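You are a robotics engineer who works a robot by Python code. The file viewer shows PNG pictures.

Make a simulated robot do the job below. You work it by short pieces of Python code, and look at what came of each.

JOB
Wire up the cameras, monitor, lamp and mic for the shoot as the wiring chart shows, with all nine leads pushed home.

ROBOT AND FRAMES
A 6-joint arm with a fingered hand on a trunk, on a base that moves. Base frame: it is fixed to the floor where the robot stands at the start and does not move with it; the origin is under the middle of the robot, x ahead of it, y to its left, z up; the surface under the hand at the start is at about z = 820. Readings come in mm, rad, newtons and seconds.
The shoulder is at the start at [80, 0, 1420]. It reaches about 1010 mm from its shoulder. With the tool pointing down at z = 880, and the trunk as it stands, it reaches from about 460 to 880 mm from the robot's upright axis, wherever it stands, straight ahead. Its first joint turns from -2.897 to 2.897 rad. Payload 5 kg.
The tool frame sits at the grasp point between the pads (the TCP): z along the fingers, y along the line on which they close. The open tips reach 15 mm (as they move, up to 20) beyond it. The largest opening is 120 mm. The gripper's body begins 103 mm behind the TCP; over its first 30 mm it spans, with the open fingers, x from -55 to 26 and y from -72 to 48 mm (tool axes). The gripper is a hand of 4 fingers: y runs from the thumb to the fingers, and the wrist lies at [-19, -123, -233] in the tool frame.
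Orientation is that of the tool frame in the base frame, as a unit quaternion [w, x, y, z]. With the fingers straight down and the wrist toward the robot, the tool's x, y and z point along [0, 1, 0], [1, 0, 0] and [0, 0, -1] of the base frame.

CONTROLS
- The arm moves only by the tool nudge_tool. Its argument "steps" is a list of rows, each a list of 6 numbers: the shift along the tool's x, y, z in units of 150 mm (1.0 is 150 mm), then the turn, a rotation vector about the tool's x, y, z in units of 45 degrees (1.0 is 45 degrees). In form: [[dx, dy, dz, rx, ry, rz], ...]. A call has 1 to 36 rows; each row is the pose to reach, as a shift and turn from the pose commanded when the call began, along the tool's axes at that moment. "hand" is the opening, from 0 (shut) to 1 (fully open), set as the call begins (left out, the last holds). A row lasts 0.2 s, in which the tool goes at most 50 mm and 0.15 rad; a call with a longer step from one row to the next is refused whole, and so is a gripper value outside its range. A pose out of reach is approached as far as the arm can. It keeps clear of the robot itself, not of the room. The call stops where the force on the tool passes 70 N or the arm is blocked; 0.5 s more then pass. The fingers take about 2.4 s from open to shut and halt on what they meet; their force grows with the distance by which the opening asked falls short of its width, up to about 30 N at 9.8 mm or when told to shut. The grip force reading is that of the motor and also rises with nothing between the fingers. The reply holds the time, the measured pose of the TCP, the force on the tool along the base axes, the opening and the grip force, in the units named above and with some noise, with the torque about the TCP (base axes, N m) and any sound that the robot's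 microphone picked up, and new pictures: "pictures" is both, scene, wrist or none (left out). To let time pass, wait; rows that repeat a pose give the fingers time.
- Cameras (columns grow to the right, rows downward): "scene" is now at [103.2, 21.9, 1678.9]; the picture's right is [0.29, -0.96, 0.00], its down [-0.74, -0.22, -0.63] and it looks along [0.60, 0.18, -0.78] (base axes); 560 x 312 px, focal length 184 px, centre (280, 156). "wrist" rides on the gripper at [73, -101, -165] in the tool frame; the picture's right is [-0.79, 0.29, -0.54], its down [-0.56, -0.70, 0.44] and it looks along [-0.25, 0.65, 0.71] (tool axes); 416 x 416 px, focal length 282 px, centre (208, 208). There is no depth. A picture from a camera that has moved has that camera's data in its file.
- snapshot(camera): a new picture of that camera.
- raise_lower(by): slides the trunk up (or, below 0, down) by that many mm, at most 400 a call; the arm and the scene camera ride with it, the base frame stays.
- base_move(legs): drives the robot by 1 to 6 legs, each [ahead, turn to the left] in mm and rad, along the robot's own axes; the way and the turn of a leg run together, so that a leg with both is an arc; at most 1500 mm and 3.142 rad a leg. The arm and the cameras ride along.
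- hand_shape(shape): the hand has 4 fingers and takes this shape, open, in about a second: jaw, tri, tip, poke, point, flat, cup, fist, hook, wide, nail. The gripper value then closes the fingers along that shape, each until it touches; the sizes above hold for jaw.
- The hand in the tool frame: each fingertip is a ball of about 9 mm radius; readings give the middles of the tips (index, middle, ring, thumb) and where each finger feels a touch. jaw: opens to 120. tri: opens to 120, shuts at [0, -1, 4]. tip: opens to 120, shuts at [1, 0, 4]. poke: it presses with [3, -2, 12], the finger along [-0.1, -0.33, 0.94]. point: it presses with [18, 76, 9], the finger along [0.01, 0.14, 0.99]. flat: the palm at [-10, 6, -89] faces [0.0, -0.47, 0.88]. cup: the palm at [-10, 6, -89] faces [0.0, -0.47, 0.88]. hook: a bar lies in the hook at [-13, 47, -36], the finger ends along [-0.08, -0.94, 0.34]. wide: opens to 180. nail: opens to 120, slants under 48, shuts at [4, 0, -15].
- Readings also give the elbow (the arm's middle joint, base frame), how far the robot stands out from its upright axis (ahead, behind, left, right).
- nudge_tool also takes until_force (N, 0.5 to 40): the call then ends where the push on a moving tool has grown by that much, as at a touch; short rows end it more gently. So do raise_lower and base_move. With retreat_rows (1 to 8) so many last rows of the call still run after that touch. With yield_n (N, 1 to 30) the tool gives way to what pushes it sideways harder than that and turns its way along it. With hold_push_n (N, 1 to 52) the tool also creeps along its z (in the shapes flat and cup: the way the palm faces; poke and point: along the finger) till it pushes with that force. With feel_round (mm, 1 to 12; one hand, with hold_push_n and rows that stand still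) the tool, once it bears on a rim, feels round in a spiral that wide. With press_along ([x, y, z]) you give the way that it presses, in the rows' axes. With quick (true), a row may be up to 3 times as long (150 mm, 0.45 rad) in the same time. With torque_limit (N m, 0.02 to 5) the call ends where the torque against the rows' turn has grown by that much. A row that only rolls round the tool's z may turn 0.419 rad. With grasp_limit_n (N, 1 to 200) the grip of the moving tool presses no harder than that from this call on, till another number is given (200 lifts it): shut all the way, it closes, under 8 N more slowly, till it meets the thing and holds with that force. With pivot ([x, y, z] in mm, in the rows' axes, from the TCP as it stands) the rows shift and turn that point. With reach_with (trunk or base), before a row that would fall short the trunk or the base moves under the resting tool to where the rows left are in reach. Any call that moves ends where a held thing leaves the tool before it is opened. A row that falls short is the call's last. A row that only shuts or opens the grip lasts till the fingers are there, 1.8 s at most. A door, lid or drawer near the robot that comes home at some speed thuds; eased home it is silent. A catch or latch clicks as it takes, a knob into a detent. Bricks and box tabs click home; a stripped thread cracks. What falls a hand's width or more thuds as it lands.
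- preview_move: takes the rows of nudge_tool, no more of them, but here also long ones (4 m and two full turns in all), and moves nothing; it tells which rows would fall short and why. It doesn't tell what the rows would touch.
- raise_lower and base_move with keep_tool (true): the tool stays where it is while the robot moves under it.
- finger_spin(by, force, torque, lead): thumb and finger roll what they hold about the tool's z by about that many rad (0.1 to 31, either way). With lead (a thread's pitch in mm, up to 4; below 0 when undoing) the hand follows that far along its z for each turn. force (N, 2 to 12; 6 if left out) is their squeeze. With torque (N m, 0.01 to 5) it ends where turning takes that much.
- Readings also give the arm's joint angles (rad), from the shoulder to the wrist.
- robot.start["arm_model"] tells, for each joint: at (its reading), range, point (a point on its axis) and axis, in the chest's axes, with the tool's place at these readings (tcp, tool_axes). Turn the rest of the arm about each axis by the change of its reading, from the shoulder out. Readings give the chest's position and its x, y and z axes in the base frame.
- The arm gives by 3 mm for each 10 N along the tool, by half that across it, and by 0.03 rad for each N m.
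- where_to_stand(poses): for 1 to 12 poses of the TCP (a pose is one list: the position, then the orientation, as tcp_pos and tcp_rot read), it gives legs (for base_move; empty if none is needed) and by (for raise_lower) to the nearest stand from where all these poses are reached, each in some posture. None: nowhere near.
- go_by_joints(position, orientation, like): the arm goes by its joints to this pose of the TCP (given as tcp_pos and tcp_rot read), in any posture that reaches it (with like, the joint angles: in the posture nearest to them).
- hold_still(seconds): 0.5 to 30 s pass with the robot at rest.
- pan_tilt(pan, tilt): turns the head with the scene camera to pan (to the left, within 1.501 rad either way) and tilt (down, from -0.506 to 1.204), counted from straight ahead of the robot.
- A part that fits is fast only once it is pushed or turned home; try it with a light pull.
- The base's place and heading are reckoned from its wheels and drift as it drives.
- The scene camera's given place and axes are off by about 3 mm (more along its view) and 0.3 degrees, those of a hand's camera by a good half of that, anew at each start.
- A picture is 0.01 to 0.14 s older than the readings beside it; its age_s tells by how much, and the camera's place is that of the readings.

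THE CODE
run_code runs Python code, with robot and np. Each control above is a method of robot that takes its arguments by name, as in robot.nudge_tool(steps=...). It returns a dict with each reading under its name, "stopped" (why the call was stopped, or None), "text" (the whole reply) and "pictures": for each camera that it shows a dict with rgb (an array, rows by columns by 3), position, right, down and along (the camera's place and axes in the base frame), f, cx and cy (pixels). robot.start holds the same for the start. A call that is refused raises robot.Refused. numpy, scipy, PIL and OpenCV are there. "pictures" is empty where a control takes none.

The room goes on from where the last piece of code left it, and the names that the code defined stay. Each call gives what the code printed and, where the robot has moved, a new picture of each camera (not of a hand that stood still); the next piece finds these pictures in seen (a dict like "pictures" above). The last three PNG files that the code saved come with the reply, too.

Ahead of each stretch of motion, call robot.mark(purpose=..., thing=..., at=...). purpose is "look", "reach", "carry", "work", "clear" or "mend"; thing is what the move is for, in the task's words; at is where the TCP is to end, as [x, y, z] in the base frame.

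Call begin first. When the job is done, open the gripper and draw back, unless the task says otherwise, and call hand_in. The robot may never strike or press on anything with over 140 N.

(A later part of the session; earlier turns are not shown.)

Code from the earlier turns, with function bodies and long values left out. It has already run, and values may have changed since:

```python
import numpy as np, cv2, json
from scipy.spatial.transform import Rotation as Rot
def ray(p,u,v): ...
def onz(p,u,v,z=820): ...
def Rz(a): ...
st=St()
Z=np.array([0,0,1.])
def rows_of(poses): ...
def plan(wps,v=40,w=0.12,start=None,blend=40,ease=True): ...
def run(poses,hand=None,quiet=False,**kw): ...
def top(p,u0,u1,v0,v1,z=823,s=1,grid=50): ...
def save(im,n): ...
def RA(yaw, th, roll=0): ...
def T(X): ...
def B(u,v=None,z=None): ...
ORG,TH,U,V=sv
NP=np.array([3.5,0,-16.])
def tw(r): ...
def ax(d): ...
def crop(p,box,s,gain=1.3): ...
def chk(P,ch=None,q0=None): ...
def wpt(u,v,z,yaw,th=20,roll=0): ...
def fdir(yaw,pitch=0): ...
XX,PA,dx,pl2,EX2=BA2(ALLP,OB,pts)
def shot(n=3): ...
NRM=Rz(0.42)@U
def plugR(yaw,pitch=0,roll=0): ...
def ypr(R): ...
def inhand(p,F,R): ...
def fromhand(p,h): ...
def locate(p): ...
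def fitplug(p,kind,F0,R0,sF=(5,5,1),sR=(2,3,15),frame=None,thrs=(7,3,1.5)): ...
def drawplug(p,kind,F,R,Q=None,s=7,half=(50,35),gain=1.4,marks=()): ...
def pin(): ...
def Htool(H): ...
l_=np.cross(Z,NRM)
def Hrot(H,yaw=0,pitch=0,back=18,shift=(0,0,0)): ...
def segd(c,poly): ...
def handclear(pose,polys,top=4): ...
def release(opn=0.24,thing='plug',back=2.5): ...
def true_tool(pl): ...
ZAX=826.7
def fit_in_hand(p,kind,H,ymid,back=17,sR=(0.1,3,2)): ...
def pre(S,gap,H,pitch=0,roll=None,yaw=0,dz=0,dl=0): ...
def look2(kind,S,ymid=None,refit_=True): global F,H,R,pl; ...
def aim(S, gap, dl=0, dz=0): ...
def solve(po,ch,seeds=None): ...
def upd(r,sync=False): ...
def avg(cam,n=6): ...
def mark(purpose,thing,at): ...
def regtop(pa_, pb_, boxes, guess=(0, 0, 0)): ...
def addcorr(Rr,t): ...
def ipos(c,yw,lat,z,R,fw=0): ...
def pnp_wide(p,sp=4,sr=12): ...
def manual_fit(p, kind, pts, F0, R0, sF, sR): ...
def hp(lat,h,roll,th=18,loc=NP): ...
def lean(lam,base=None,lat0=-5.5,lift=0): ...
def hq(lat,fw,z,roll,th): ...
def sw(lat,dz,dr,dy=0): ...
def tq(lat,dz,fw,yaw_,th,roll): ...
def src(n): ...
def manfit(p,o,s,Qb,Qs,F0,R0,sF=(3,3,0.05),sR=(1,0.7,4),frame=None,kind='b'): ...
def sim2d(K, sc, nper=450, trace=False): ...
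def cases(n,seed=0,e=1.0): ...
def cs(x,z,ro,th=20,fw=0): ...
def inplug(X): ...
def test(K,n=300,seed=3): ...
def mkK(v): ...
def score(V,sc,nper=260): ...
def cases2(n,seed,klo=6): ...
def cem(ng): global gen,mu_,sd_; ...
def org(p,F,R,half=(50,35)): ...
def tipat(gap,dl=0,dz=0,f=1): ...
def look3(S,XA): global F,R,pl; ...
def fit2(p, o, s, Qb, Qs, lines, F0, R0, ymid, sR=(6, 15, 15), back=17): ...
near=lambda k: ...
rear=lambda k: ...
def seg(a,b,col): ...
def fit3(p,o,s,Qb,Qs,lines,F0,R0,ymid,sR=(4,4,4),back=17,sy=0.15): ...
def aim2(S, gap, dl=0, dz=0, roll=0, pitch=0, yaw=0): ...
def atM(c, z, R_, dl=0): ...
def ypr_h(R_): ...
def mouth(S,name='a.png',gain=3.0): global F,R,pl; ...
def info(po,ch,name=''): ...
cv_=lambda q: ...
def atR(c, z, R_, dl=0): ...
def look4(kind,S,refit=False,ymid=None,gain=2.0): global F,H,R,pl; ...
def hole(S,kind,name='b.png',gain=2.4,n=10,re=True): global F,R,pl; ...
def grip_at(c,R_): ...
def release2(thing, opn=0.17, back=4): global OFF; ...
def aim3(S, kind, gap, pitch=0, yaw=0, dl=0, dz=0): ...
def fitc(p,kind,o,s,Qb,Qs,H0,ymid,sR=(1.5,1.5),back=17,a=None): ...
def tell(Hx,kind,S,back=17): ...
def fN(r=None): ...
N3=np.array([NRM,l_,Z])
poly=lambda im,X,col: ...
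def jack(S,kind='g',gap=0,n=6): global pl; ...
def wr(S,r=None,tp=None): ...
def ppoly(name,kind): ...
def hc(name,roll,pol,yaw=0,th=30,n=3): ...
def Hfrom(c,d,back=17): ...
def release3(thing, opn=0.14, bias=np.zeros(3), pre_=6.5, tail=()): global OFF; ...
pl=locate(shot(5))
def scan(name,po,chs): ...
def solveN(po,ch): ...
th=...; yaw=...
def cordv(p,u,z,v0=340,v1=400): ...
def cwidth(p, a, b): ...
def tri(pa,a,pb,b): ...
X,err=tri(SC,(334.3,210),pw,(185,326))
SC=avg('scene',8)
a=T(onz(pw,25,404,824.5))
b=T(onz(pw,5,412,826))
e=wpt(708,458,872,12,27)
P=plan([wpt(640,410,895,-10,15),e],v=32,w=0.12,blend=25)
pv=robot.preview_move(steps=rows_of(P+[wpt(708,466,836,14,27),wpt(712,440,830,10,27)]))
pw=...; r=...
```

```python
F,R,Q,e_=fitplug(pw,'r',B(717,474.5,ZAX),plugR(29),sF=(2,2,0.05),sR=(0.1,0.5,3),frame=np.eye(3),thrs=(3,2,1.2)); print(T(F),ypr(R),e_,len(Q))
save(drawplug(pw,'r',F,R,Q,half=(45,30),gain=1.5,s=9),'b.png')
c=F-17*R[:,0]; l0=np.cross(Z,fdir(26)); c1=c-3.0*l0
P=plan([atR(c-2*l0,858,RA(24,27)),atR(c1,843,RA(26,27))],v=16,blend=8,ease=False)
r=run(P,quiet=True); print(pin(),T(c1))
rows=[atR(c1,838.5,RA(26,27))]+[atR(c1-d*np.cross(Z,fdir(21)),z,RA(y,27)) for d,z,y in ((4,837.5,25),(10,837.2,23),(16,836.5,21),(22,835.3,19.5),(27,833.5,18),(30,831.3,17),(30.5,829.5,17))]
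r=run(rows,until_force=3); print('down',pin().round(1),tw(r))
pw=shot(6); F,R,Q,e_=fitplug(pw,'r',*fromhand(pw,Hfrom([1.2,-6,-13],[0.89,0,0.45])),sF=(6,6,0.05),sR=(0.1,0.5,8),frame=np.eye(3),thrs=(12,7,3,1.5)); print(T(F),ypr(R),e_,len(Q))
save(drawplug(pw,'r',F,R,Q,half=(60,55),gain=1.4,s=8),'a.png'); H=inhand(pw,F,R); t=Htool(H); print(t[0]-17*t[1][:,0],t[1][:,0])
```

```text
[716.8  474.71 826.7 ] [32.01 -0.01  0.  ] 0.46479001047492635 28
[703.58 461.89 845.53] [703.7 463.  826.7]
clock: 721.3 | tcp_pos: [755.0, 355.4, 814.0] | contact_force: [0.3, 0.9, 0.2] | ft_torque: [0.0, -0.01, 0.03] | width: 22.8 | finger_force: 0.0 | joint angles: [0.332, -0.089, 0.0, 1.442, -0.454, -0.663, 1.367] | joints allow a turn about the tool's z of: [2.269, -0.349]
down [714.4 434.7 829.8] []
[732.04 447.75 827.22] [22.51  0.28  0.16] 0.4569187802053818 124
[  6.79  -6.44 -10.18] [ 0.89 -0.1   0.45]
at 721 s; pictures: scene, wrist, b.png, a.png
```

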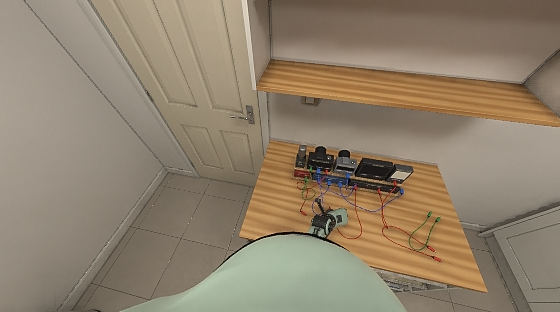

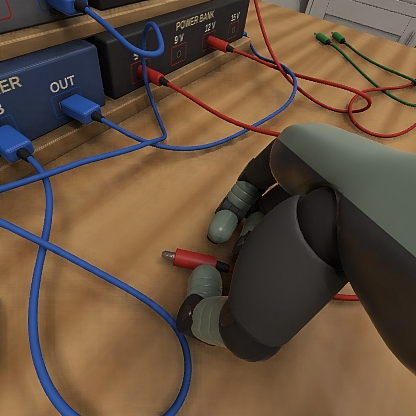

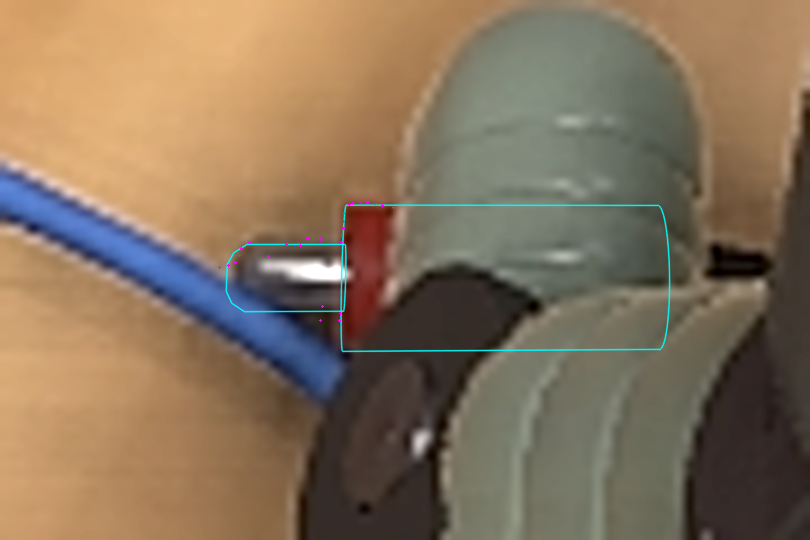

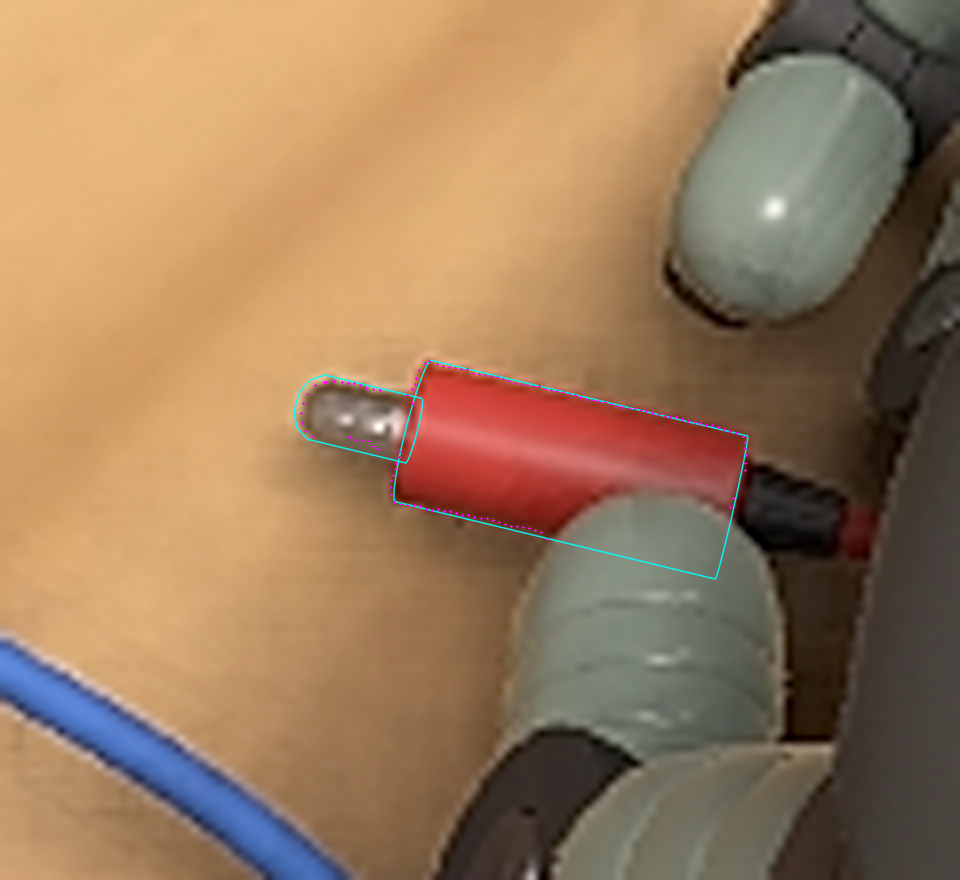

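```python
R2=Rz(3.5)@st.cR; npc=st.cp+st.cR@NP+4.6*fdir(21)+0.5*np.cross(Z,fdir(21)); b0=npc-R2@NP
r=run([(b0,R2)],quiet=True)
r=run([(st.cp,st.cR)]*4,hand=0,grasp_limit_n=5,hold_push_n=3,press_along=ax(-Z)); print(tw(r))
S=XX['greyP']; mark('carry','red lead plug to GREY CAMERA POWER',pre(S,27,H,roll=-12)[0])
r=run([(st.cp+z*Z+a*U,st.cR) for z,a in ((3,0),(9,0),(17,2),(27,6),(38,12))],hand=0,grasp_limit_n=9); print(r['fingertips'],pin().round(1))
pw=shot(6); tch=[t for t in r['touch'] if t is not None]; ym=np.mean([t[1] for t in tch])+0.7; print(ym)
H,Q=fit_in_hand(pw,'r',Hfrom([1.5,-2.0,-12.3],[0.86,0.0,0.51]),ym); F,R=fromhand(pw,H); print(ypr(R))
save(drawplug(pw,'r',F,R,Q,half=(55,40),gain=1.4,s=9),'a.png')
```

```text
clock: 724.2 | tcp_pos: [758.7, 356.4, 814.5] | contact_force: [-0.1, 0.2, 3.8] | mean force: [0.36, 0.16, 2.65] | ft_torque: [0.03, 0.04, 0.01] | width: 5.3 | finger_force: 5.2 | touch: [[3.5, 2.7, -13.6], -, -, [0.3, -9.2, -12.0]] | joint angles: [0.354, -0.084, 0.0, 1.435, -0.374, -0.628, 1.244] | joints allow a turn about the tool's z of: [2.443, -0.175]
[[720.0, 433.7, 828.2], None, None, [713.9, 444.1, 825.3]]
clock: 725.7 | tcp_pos: [771.3, 356.9, 851.9] | contact_force: [-0.2, -0.3, 0.1] | ft_torque: [-0.03, -0.02, 0.0] | width: 3.0 | finger_force: 3.9 | touch: [[4.6, 2.8, -11.8], -, -, [2.3, -7.1, -13.2]] | joint angles: [0.34, -0.082, 0.0, 1.546, -0.34, -0.742, 1.203] | joints allow a turn about the tool's z of: [2.269, -0.349]
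[[5.0, 9.9, -13.8], [-10.6, -2.3, -65.5], [-32.8, -5.6, -74.7], [2.9, -14.3, -15.4]] [730.5 437.7 867.7]
-1.45
depth by fingers 0.9
in tool [  3.1  -1.5 -10.7] [ 0.86 -0.03  0.51] rms 0.39 97
[22.43 -3.63  0.39]
at 726 s; pictures: scene, wrist, a.png
```

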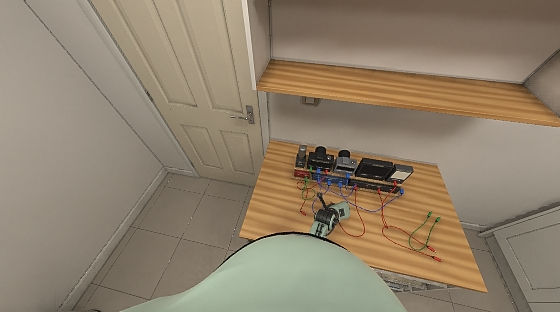

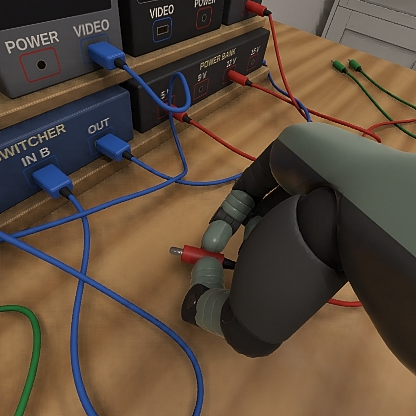

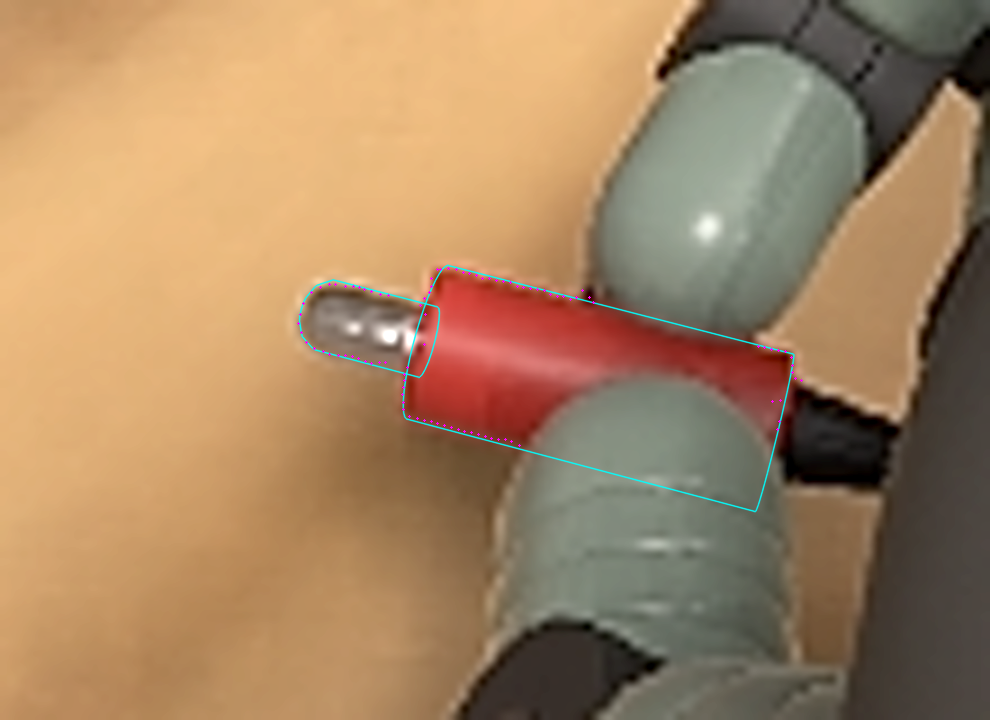

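```python
polys={**ppoly('greyV','b'),**ppoly('blackP','r'),'bPcord':([(866,492,924),(845,505,910),(815,540,870)],2),'gVcord':([(868,373,923),(840,368,905)],2.5)}
e=pre(S,25,H,roll=-12,yaw=1,pitch=1)
P=plan([wpt(790,427,925,6,30,-7),e],v=26,w=0.1,blend=25); qs=chk(P); print(handclear(e,polys),handclear((e[0]+24*NRM,e[1]),polys))
r=run(P); print(r['fingertips'])
look4('r',S); o=hole(S,'r',re=False)
```

```text
n 8 worst 0.0 qend [0.09, 0.27, 0.0, 1.18, -0.97, -1.0, 2.0] maxstep 0.15
clear [('thk', 'low', 23, 7), ('thk', 'shelfb', 30, 7), ('thk', 'black', 35, 7), ('thk', 'grey', 37, 7)]
[(10, 'dip', 'greyV'), (10, 'thk', 'blackPb'), (12, 'thk', 'bPcord'), (15, 'dip', 'gVcord')] [(6, 'thk', 'blackP'), (7, 'dip', 'greyV'), (8, 'thk', 'blackPb'), (8, 'thmid', 'blackPb')]
clock: 727.9 | tcp_pos: [902.5, 319.8, 911.1] | contact_force: [0.3, 0.5, 0.5] | ft_torque: [0.0, 0.0, -0.04] | width: 2.7 | finger_force: 3.9 | touch: [[3.4, 3.4, -8.4], -, -, [2.4, -8.3, -10.5]] | joint angles: [0.094, 0.269, 0.0, 1.173, -0.976, -0.988, 1.997] | joints allow a turn about the tool's z of: [1.571, -0.873]
[[5.9, 9.8, -13.2], [-10.6, -2.3, -65.5], [-32.8, -5.6, -74.7], [2.9, -14.3, -15.4]]
pnp n 17 med err 0.21 x [ 0.04 -1.78  0.28 -2.81 -0.24 -0.52]
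plug [880.4 420.1 922.1] [  1.63   0.65 -12.18] tip to go: along 17.8 left 2.3 up 2.1
[  1.63   0.65 -12.18] tip to go: along 17.8 left 2.3 up 2.1
at 728 s; pictures: scene, wrist, a.png, b.png
```

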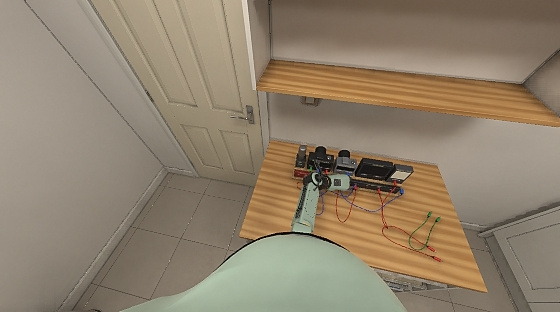

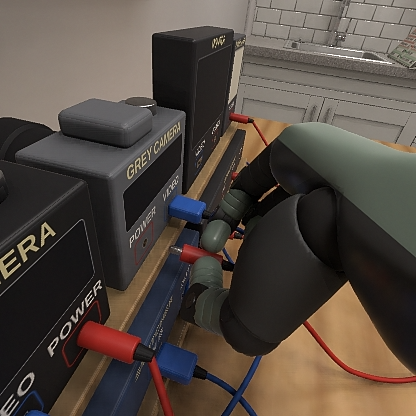

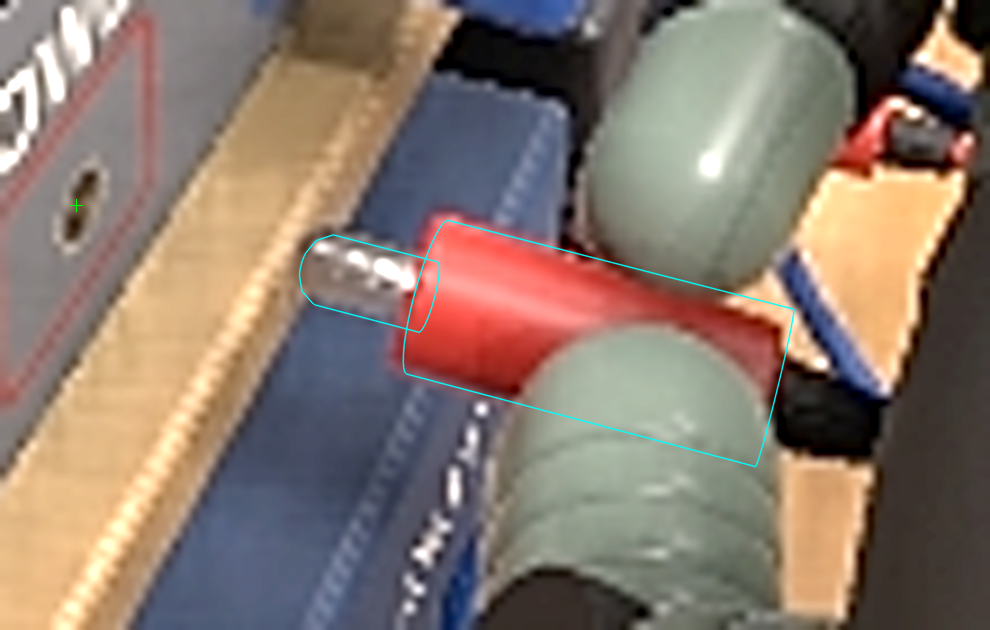

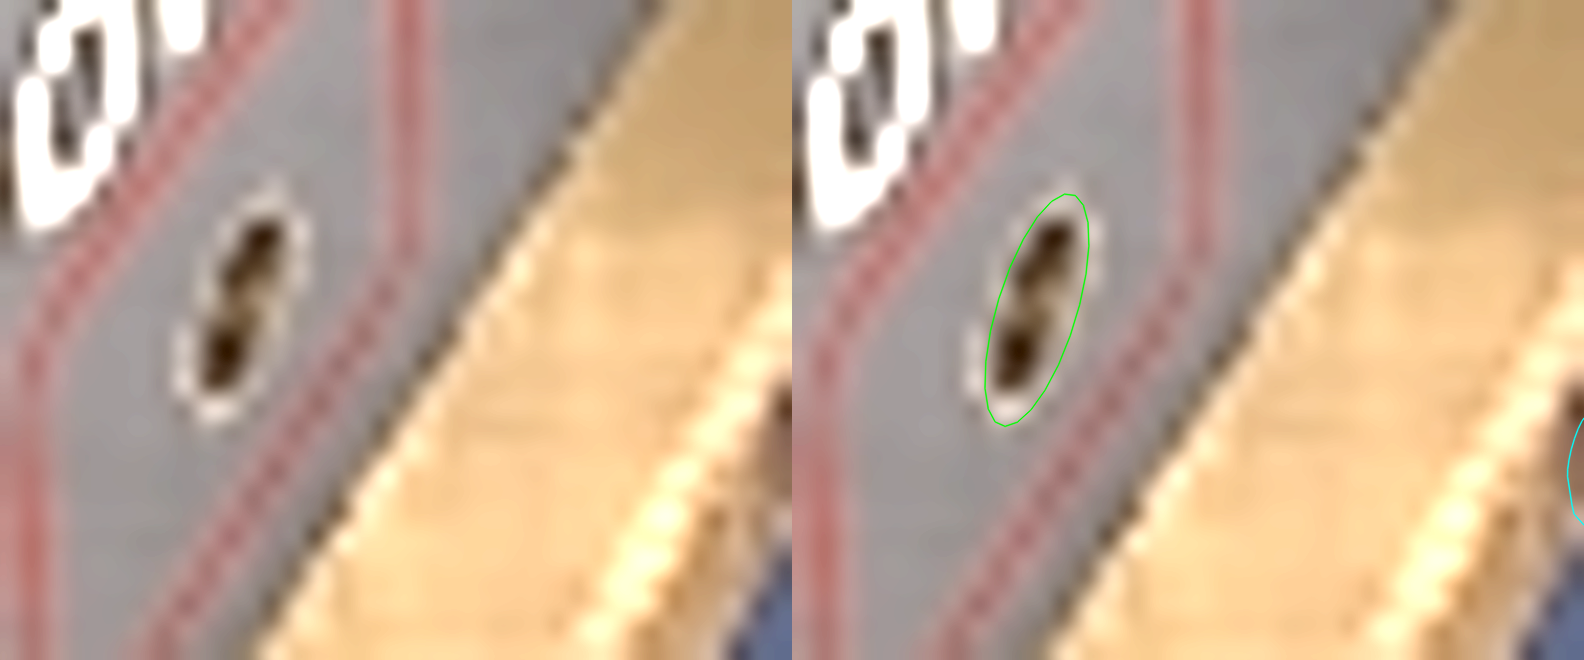

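```python
H0=H; F,R=fromhand(pl,H); save(drawplug(pl,'r',F,R,None,marks=[S],half=(42,26),gain=2.0,s=16),'a.png'); print(org(pl,F,R,(42,26)))
```

```text
[149 229]
at 728 s; pictures: a.png
```

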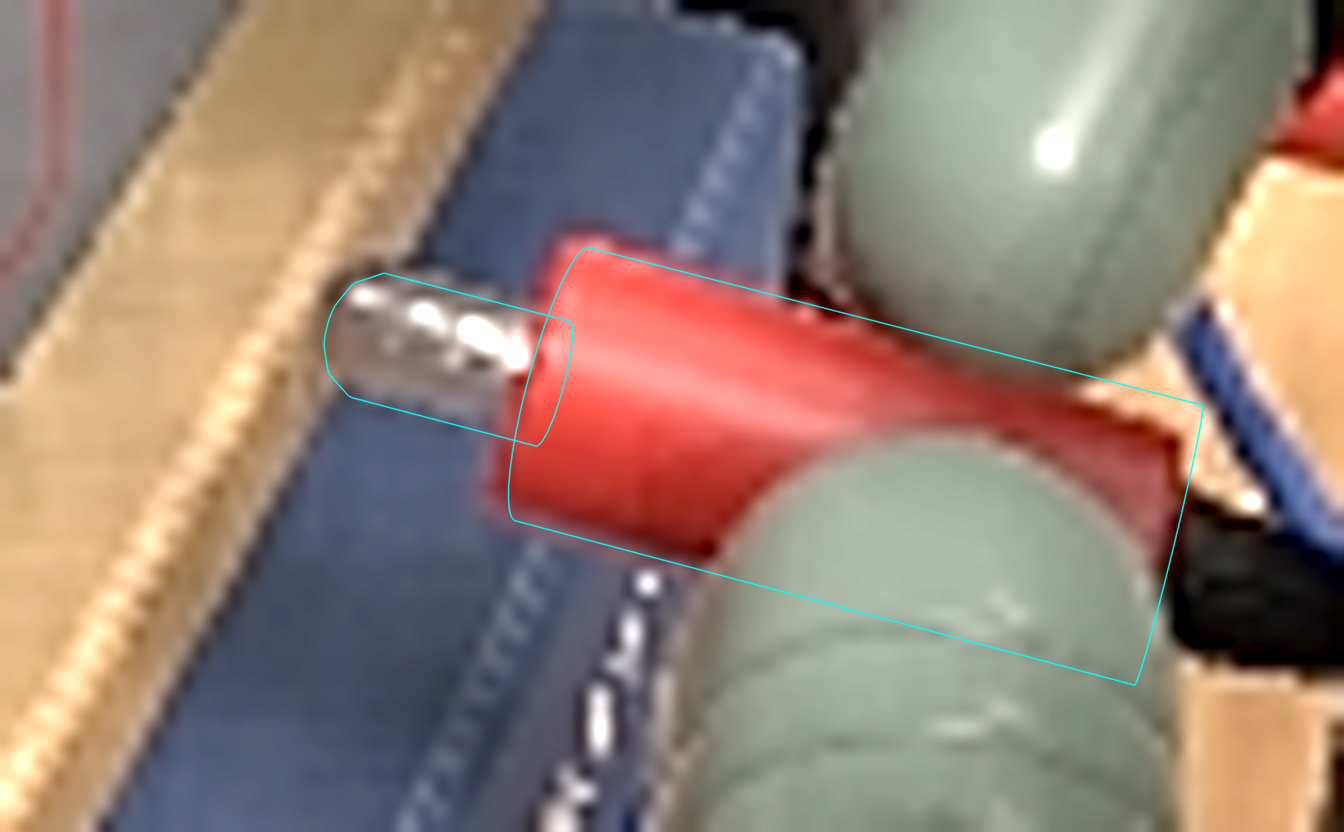

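```python
o=np.array([149,229])
Qb=[(575,232),(640,250),(740,283),(830,315),(900,345),(1080,400),(1160,428),(1182,455),(1170,520),(492,505),(560,535),(640,555),(700,572),(540,275),(492,450)]
Qs=[(385,266),(440,280),(500,298),(326,330),(355,392),(420,410),(480,428)]
ym=np.mean([t[1] for t in st.r['touch'] if t is not None])+0.7; print(ym)
H=fitc(pl,'r',o,16,Qb,Qs,H0,-1.65,sR=(6,1.2),back=19); tell(H,'r',S,19); F,R=fromhand(pl,H)
save(drawplug(pl,'r',F,R,None,marks=[S],half=(42,26),gain=2.0,s=12),'a.png')
e=aim3(S,'r',4,pitch=2.5,yaw=1); print(handclear((e[0]+14*NRM,e[1]),polys,4))
P=plan([e],v=7,w=0.06,ease=False); r=run(P)
o=hole(S,'r')
```

```text
-1.7500000000000002
res [ 0.6  0.5  0.4  0.1 -0.4 -0.4 -0.6 -0.1  0.2 -0.2  0.  -0.3 -0.4  0.6
  0.  -0.2 -0.  -0.  -0.7  0.3  0.2  0.2] x [ 0.72 -0.77 -0.58 -1.09 -2.36  0.14 -0.02]
[ -0.45   2.21 -12.13] tip to go [17.03  3.32  2.37] a 0.182 [  1.46  -1.61 -10.42] [0.87 0.01 0.5 ]
[(4, 'thk', 'blackP'), (7, 'thk', 'blackPb'), (9, 'thmid', 'blackPb'), (10, 'dip', 'greyV')]
clock: 728.6 | tcp_pos: [916.2, 321.5, 913.1] | contact_force: [-0.3, -0.3, -0.6] | ft_torque: [0.0, -0.02, 0.03] | width: 2.7 | finger_force: 4.1 | touch: [[3.3, 3.4, -8.9], -, -, [3.0, -7.8, -12.0]] | joint angles: [0.093, 0.295, 0.0, 1.138, -0.976, -0.967, 1.991] | joints allow a turn about the tool's z of: [1.571, -0.873]
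pnp n 14 med err 0.22 x [ 0.1  -0.94 -0.02  0.25 -0.54  0.96]
[  0.92   2.29 -12.12] tip to go: along 3.0 left -0.4 up 1.0
at 729 s; pictures: scene, wrist, a.png, b.png
```

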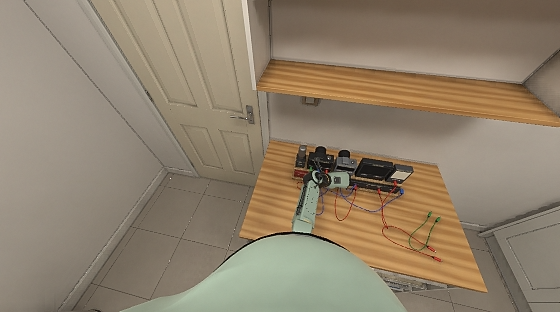

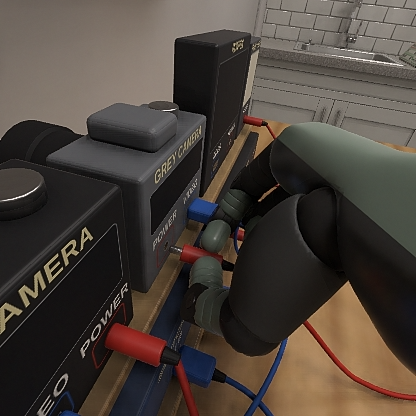

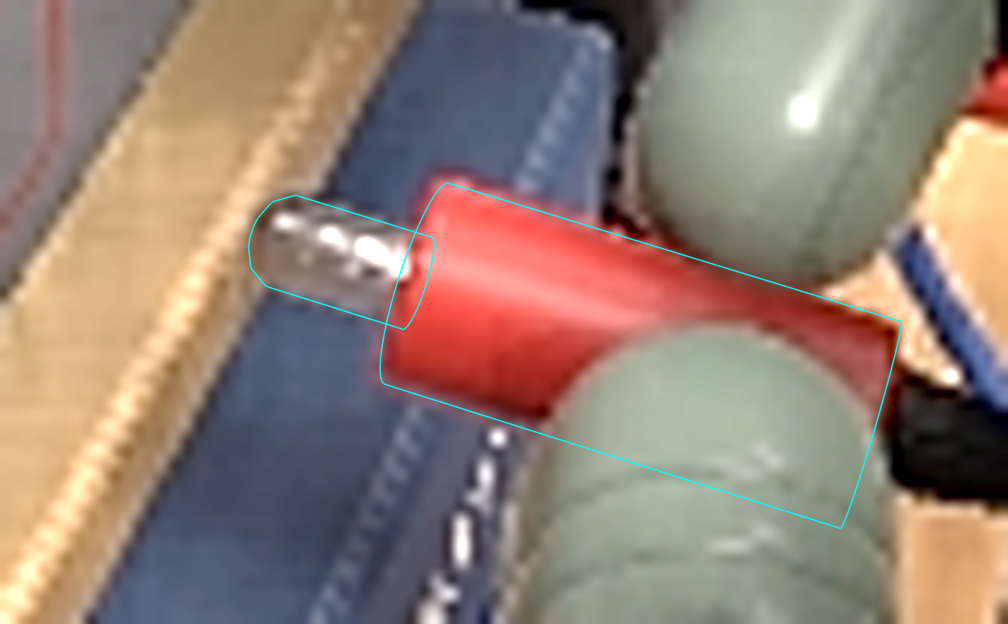

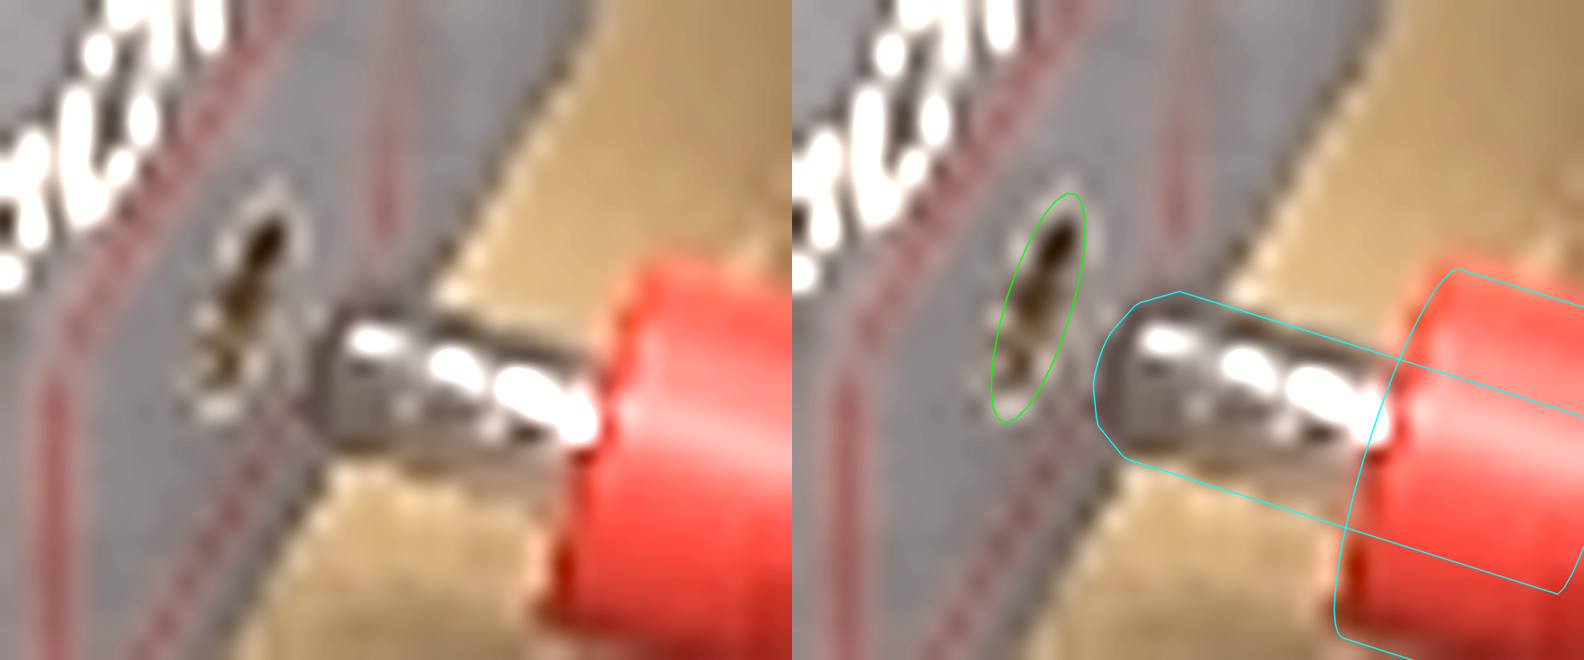

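```python
b0=st.cp-0.8*l_+0.75*Z
mark('work','push the red plug into GREY CAMERA POWER',b0+13*NRM)
r=run([(b0+d*NRM,st.cR) for d in (0.8,2.2,3.5,4.8,6.0,7.2,8.2)],until_force=3); print(fN())
o=hole(S,'r')
```

```text
STOPPED stopped in row 7: the force on the tool changed by as much as was asked; the commanded pose now lies on the row's line, as far along as the tool got
clock: 730.6 | tcp_pos: [921.9, 319.8, 915.2] | contact_force: [-0.3, 0.1, -0.2] | ft_torque: [-0.01, 0.01, 0.03] | width: 2.0 | finger_force: 6.0 | touch: [[1.8, 3.7, -8.1], -, -, [2.4, -8.2, -10.1]] | joint angles: [0.093, 0.311, 0.0, 1.119, -0.979, -0.962, 1.997] | joints allow a turn about the tool's z of: [1.571, -0.873] | stopped in row 7: the force on the tool changed by as much as was asked; the commanded pose now lies on the row's line, as far along as the tool got
[-0.3  0.1 -0.2]
pnp n 10 med err 0.31 x [-0.33 -1.   -0.18 -0.36  1.5   0.8 ]
[  0.9    2.4  -12.09] tip to go: along -2.2 left 0.6 up 0.7
at 731 s; pictures: scene, wrist, b.png
```

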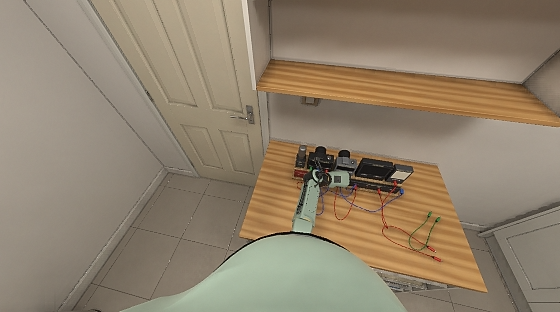

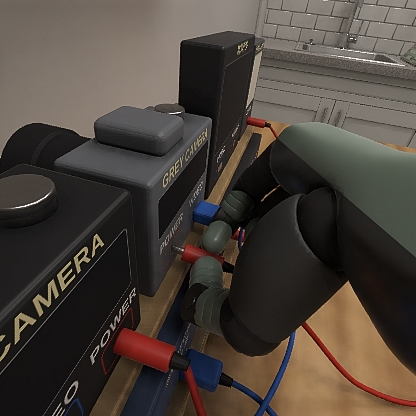

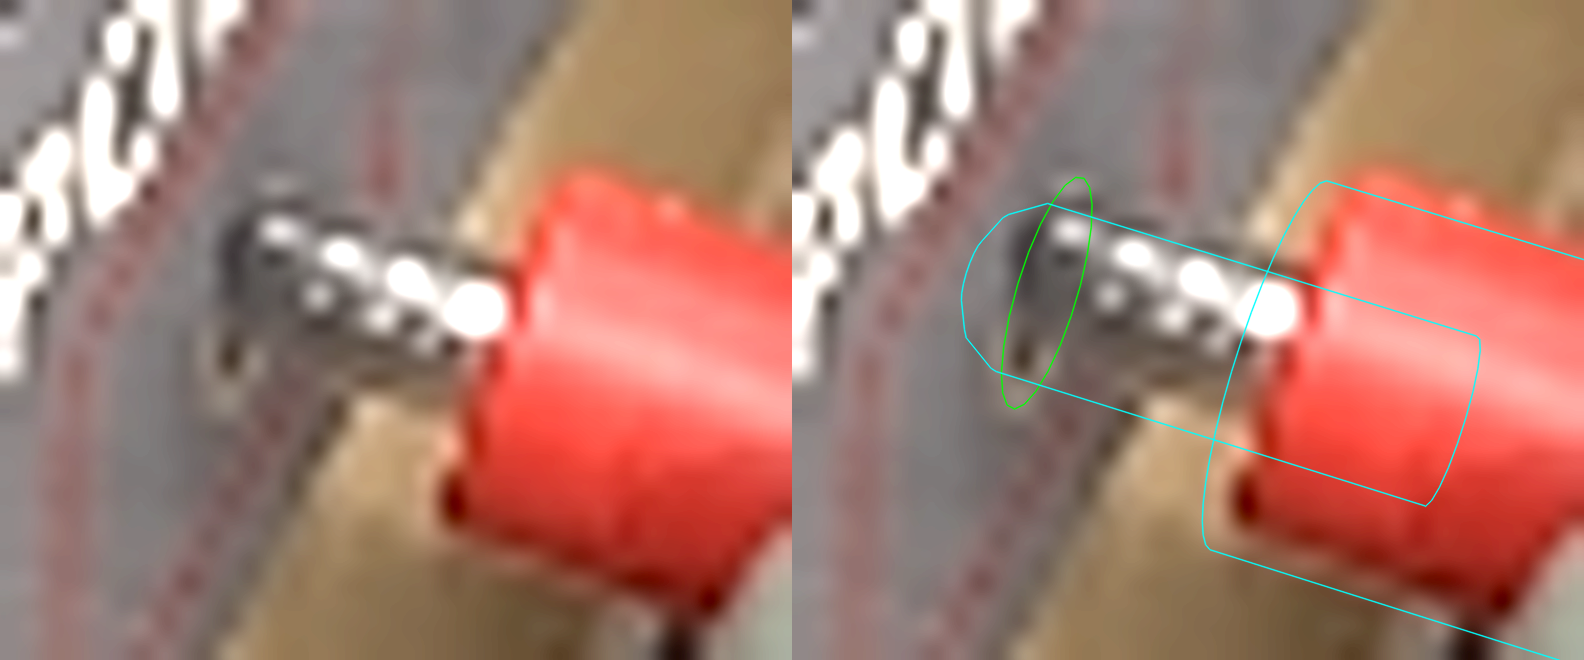

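```python
F,R=fromhand(pl,H); save(drawplug(pl,'r',F,R,None,marks=[S],half=(42,26),gain=1.9,s=16),'a.png'); print(org(pl,F,R,(42,26))); print(N3@(pl['position']-S), st.r['fingertips'])
```

```text
[148 229]
[-51.05 132.04 140.21] [[5.5, 9.0, -14.6], [-11.0, -2.5, -68.6], [-33.3, -5.4, -77.0], [2.9, -14.3, -15.4]]
at 731 s; pictures: a.png
```

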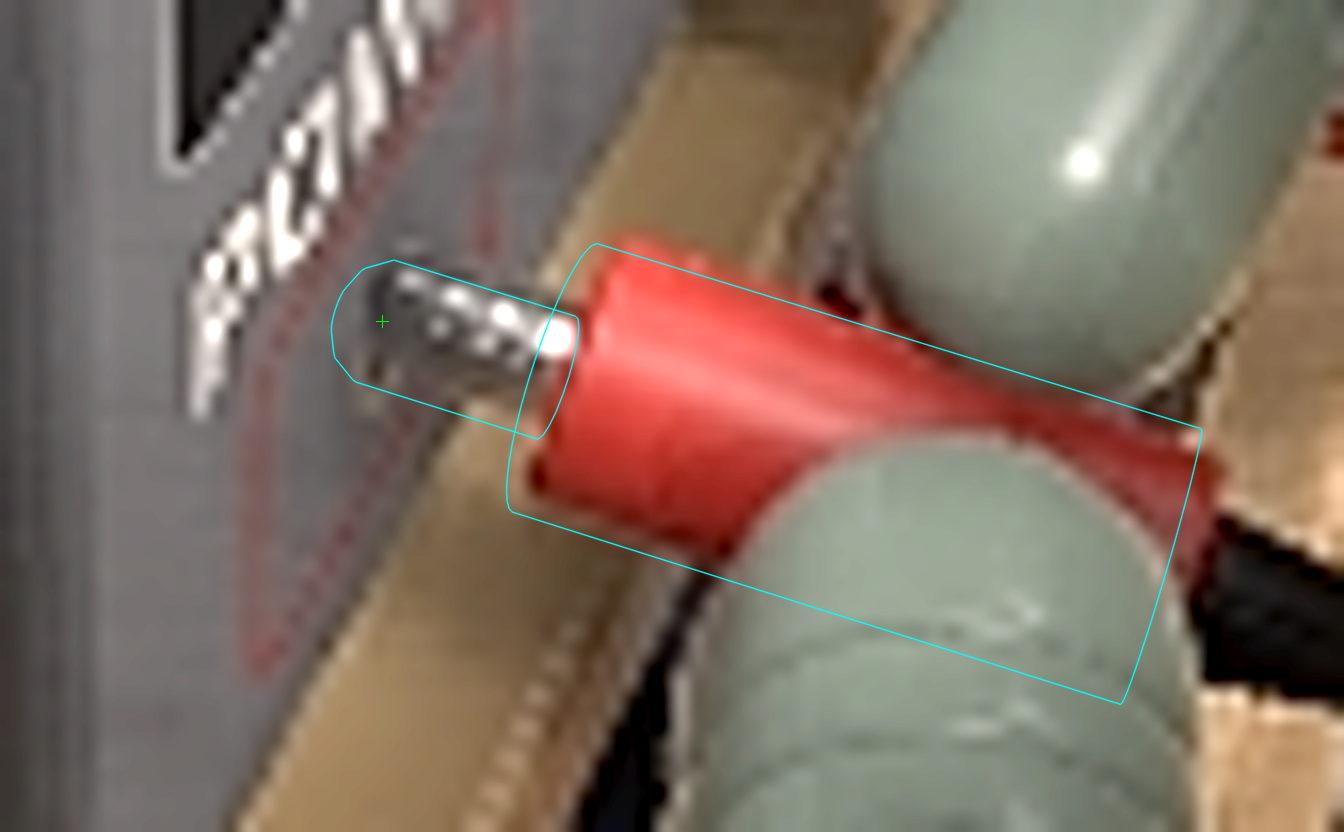

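```python
o=np.array([148,229])
Qb=[(630,234),(700,256),(790,290),(880,325),(1100,412),(1180,442),(1222,475),(1208,545),(535,492),(600,518),(660,540),(715,560),(600,270),(575,340),(545,420),(530,470)]
Qs=[(410,258),(470,277),(545,300),(365,290),(400,372),(460,390),(520,410)]
for sR in ((12,0.3),(12,2)):
    Hx=fitc(pl,'r',o,16,Qb,Qs,Hrot(H0,0,8,back=19,shift=(-1,0,0)),-1.6,sR=sR,back=17.5); tell(Hx,'r',S,17.5)
    if sR[1]<1: Hp=Hx
F,R=fromhand(pl,Hp); save(drawplug(pl,'r',F,R,None,marks=[S],half=(42,26),gain=1.9,s=14),'a.png')
```

```text
res [ 0.3  0.4  0.2 -0.  -0.7 -0.8  0.1  0.3 -0.4 -0.6 -0.5 -0.4  0.3  0.2
  0.3  0.3 -0.3 -0.2 -0.1 -0.2  0.3  0.1  0.1] x [ 0.85 -0.16 -1.13 -0.32 -0.06 -0.04 -0.57]
[  4.69   8.99 -12.29] tip to go [-0.87 -1.17 -2.5 ] a 0.051 [  1.97  -1.57 -10.17] [ 0.92 -0.03  0.38]
res [ 0.2  0.4  0.2  0.  -0.6 -0.7  0.1  0.4 -0.3 -0.6 -0.5 -0.5  0.3  0.1
  0.2  0.3 -0.3 -0.4 -0.2 -0.   0.3  0.1  0.1] x [ 0.82 -0.58 -1.57  0.98 -1.13 -0.03 -0.5 ]
[  3.35   7.94 -12.1 ] tip to go [-0.92 -0.52 -1.89] a 0.079 [  1.85  -1.57 -10.1 ] [ 0.91 -0.01  0.4 ]
at 731 s; pictures: a.png
```

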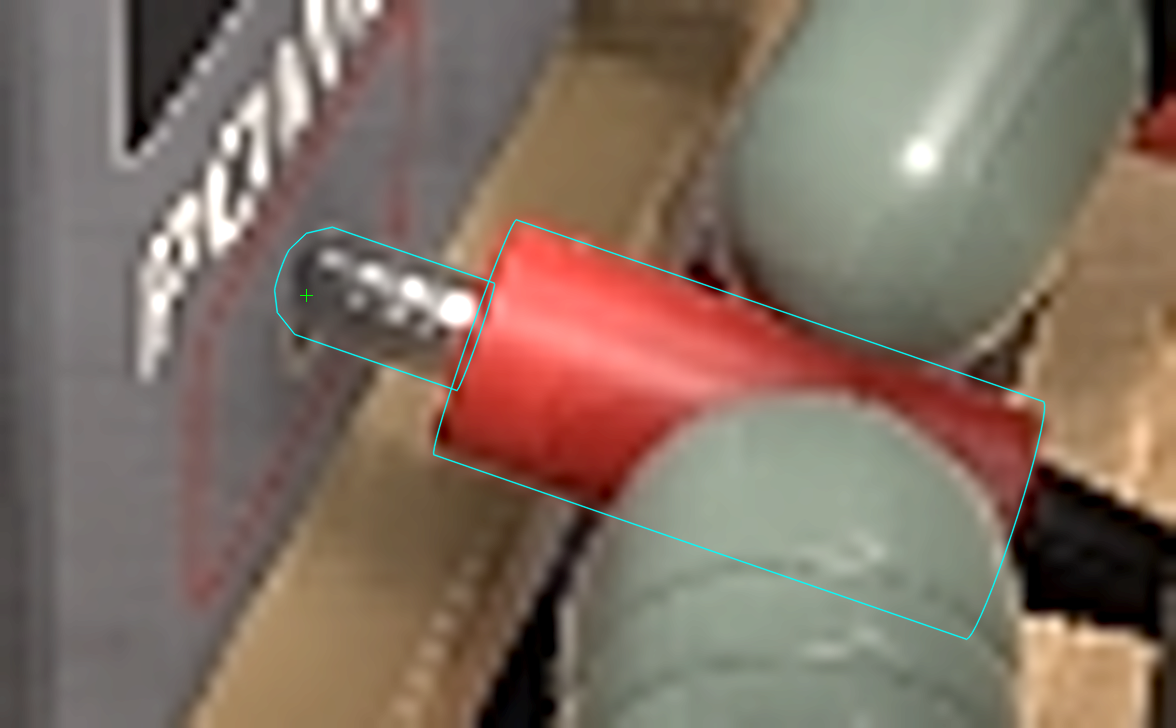

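```python
H=Hx; F,R=fromhand(pl,H); tp,tR=true_tool(pl); tip=F+10*R[:,0]
dR=Rot.from_rotvec(np.radians(4)*l_).as_matrix(); b0=st.cp+(tip-tp)-dR@(tip-tp)-1.1*Z-0.15*l_; R2=dR@st.cR
r=run([((st.cp+b0)/2-1.0*NRM,Rot.from_rotvec(np.radians(2)*l_).as_matrix()@st.cR),(b0-1.0*NRM,R2)],quiet=True)
r=run([(b0+d*NRM,R2) for d in (0.2,1.4,2.6,3.8,5)],until_force=3); print(fN())
o=hole(S,'r'); save(drawplug(pl,'r',F,R,None,marks=[S],half=(42,26),gain=1.9,s=12),'a.png')
```

```text
STOPPED stopped in row 3: the force on the tool changed by as much as was asked; the commanded pose now lies on the row's line, as far along as the tool got
clock: 732.6 | tcp_pos: [920.4, 321.2, 915.9] | contact_force: [-0.8, 0.4, -0.5] | ft_torque: [0.0, 0.02, -0.02] | width: 2.7 | finger_force: 5.6 | touch: [[3.3, 3.1, -8.0], -, -, [2.5, -7.9, -8.9]] | joint angles: [0.093, 0.328, 0.0, 1.122, -0.937, -1.007, 1.908] | joints allow a turn about the tool's z of: [1.571, -0.873] | stopped in row 3: the force on the tool changed by as much as was asked; the commanded pose now lies on the row's line, as far along as the tool got
[-0.8  0.3 -0.5]
pnp n 12 med err 0.47 x [-0.74 -0.38 -0.22  0.13  3.97 -0.99]
[  3.67   4.01 -11.89] tip to go: along -0.4 left -0.6 up -1.2
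at 733 s; pictures: scene, wrist, b.png, a.png
```

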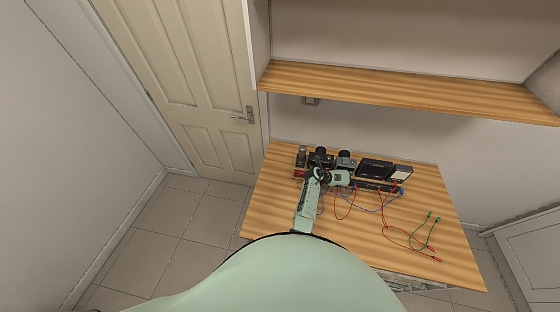

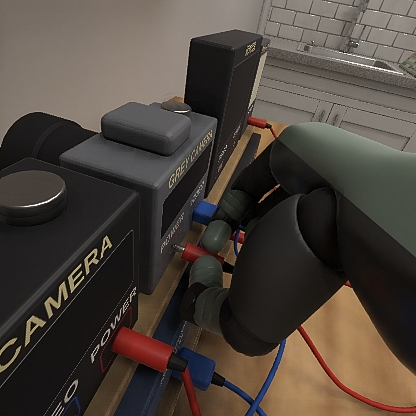

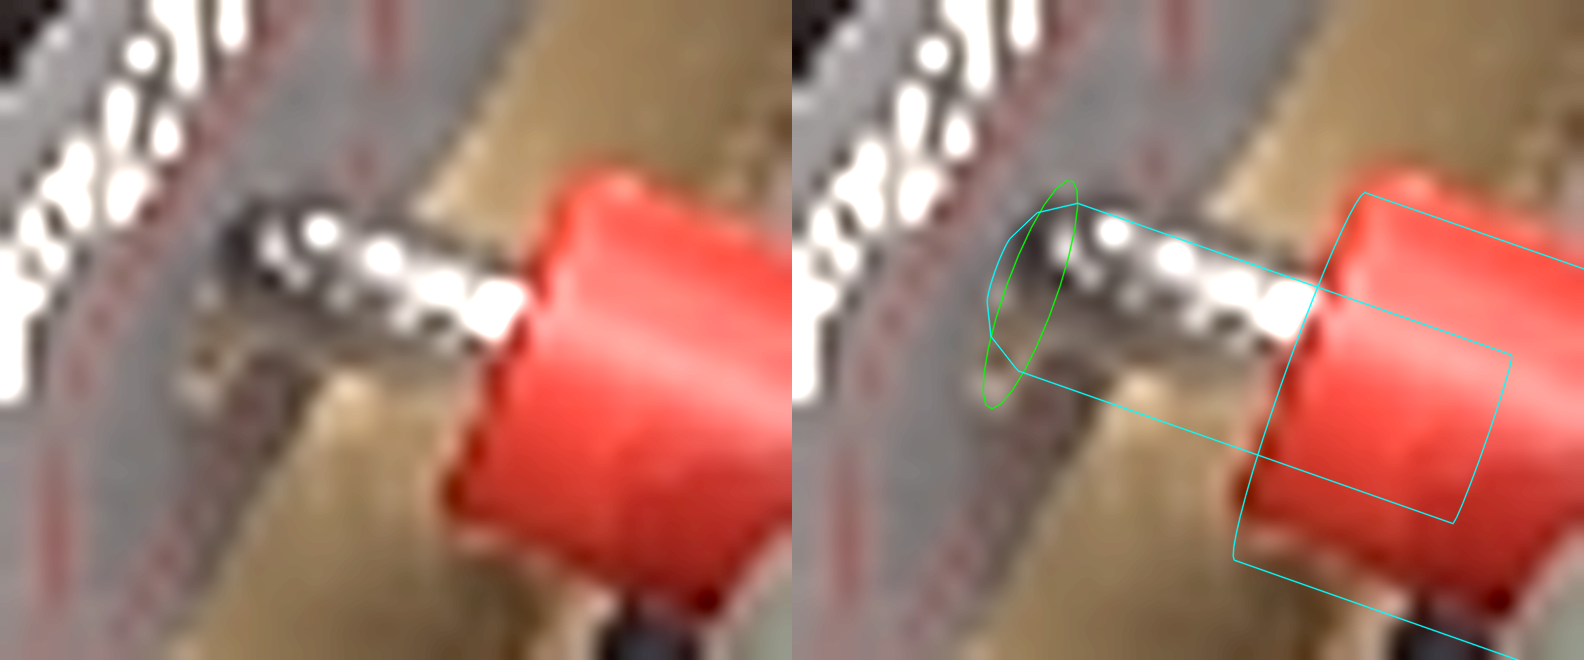

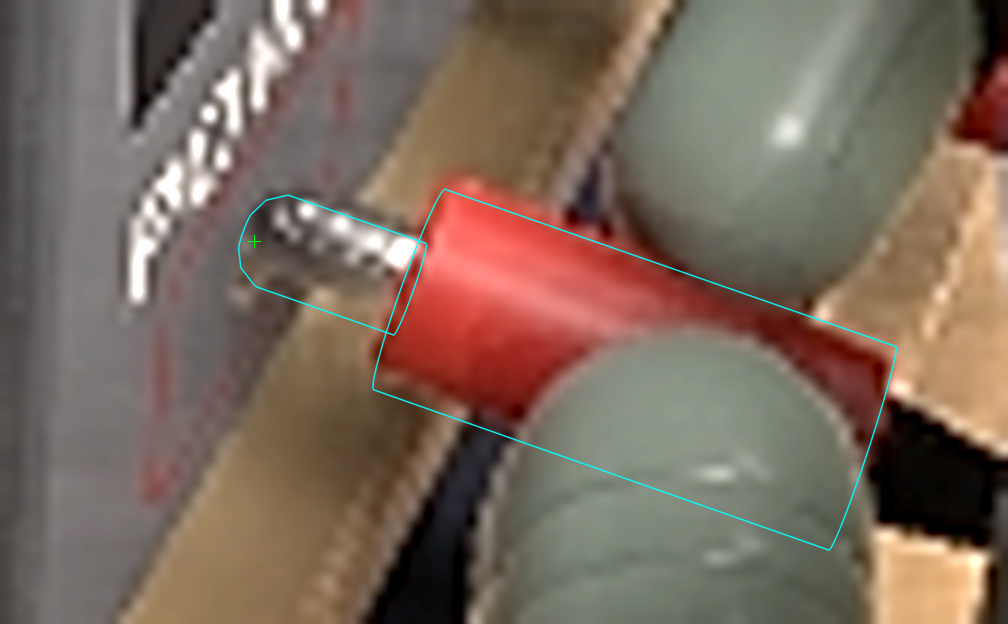

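```python
mark('mend','red plug at GREY CAMERA POWER',st.p-3*NRM-2*Z)
r=run([(st.cp-1.8*NRM-0.3*Z,st.cR),(st.cp-3.5*NRM-2.0*Z,st.cR)])
pl=locate(shot(12)); F,R=fromhand(pl,H); o=org(pl,F,R,(42,26)); print(o,r['fingertips'])
save(crop(pl,(o[0],o[1],o[0]+84,o[1]+52),18,1.9),'a.png')
```

```text
clock: 733.5 | tcp_pos: [916.6, 319.7, 914.4] | contact_force: [0.8, 0.5, -0.2] | ft_torque: [0.02, -0.02, 0.01] | width: 2.6 | finger_force: 3.8 | touch: [[3.3, 2.4, -9.4], -, -, [1.9, -8.2, -10.6]] | joint angles: [0.094, 0.318, 0.0, 1.133, -0.935, -1.007, 1.906] | joints allow a turn about the tool's z of: [1.571, -0.873]
pnp n 12 med err 0.24 x [-0.17 -0.46 -0.27 -0.12  1.37  0.58]
[150 228] [[5.2, 9.9, -13.2], [-10.3, -2.5, -66.6], [-32.2, -6.2, -75.2], [3.6, -15.7, -16.1]]
at 734 s; pictures: scene, wrist, a.png
```

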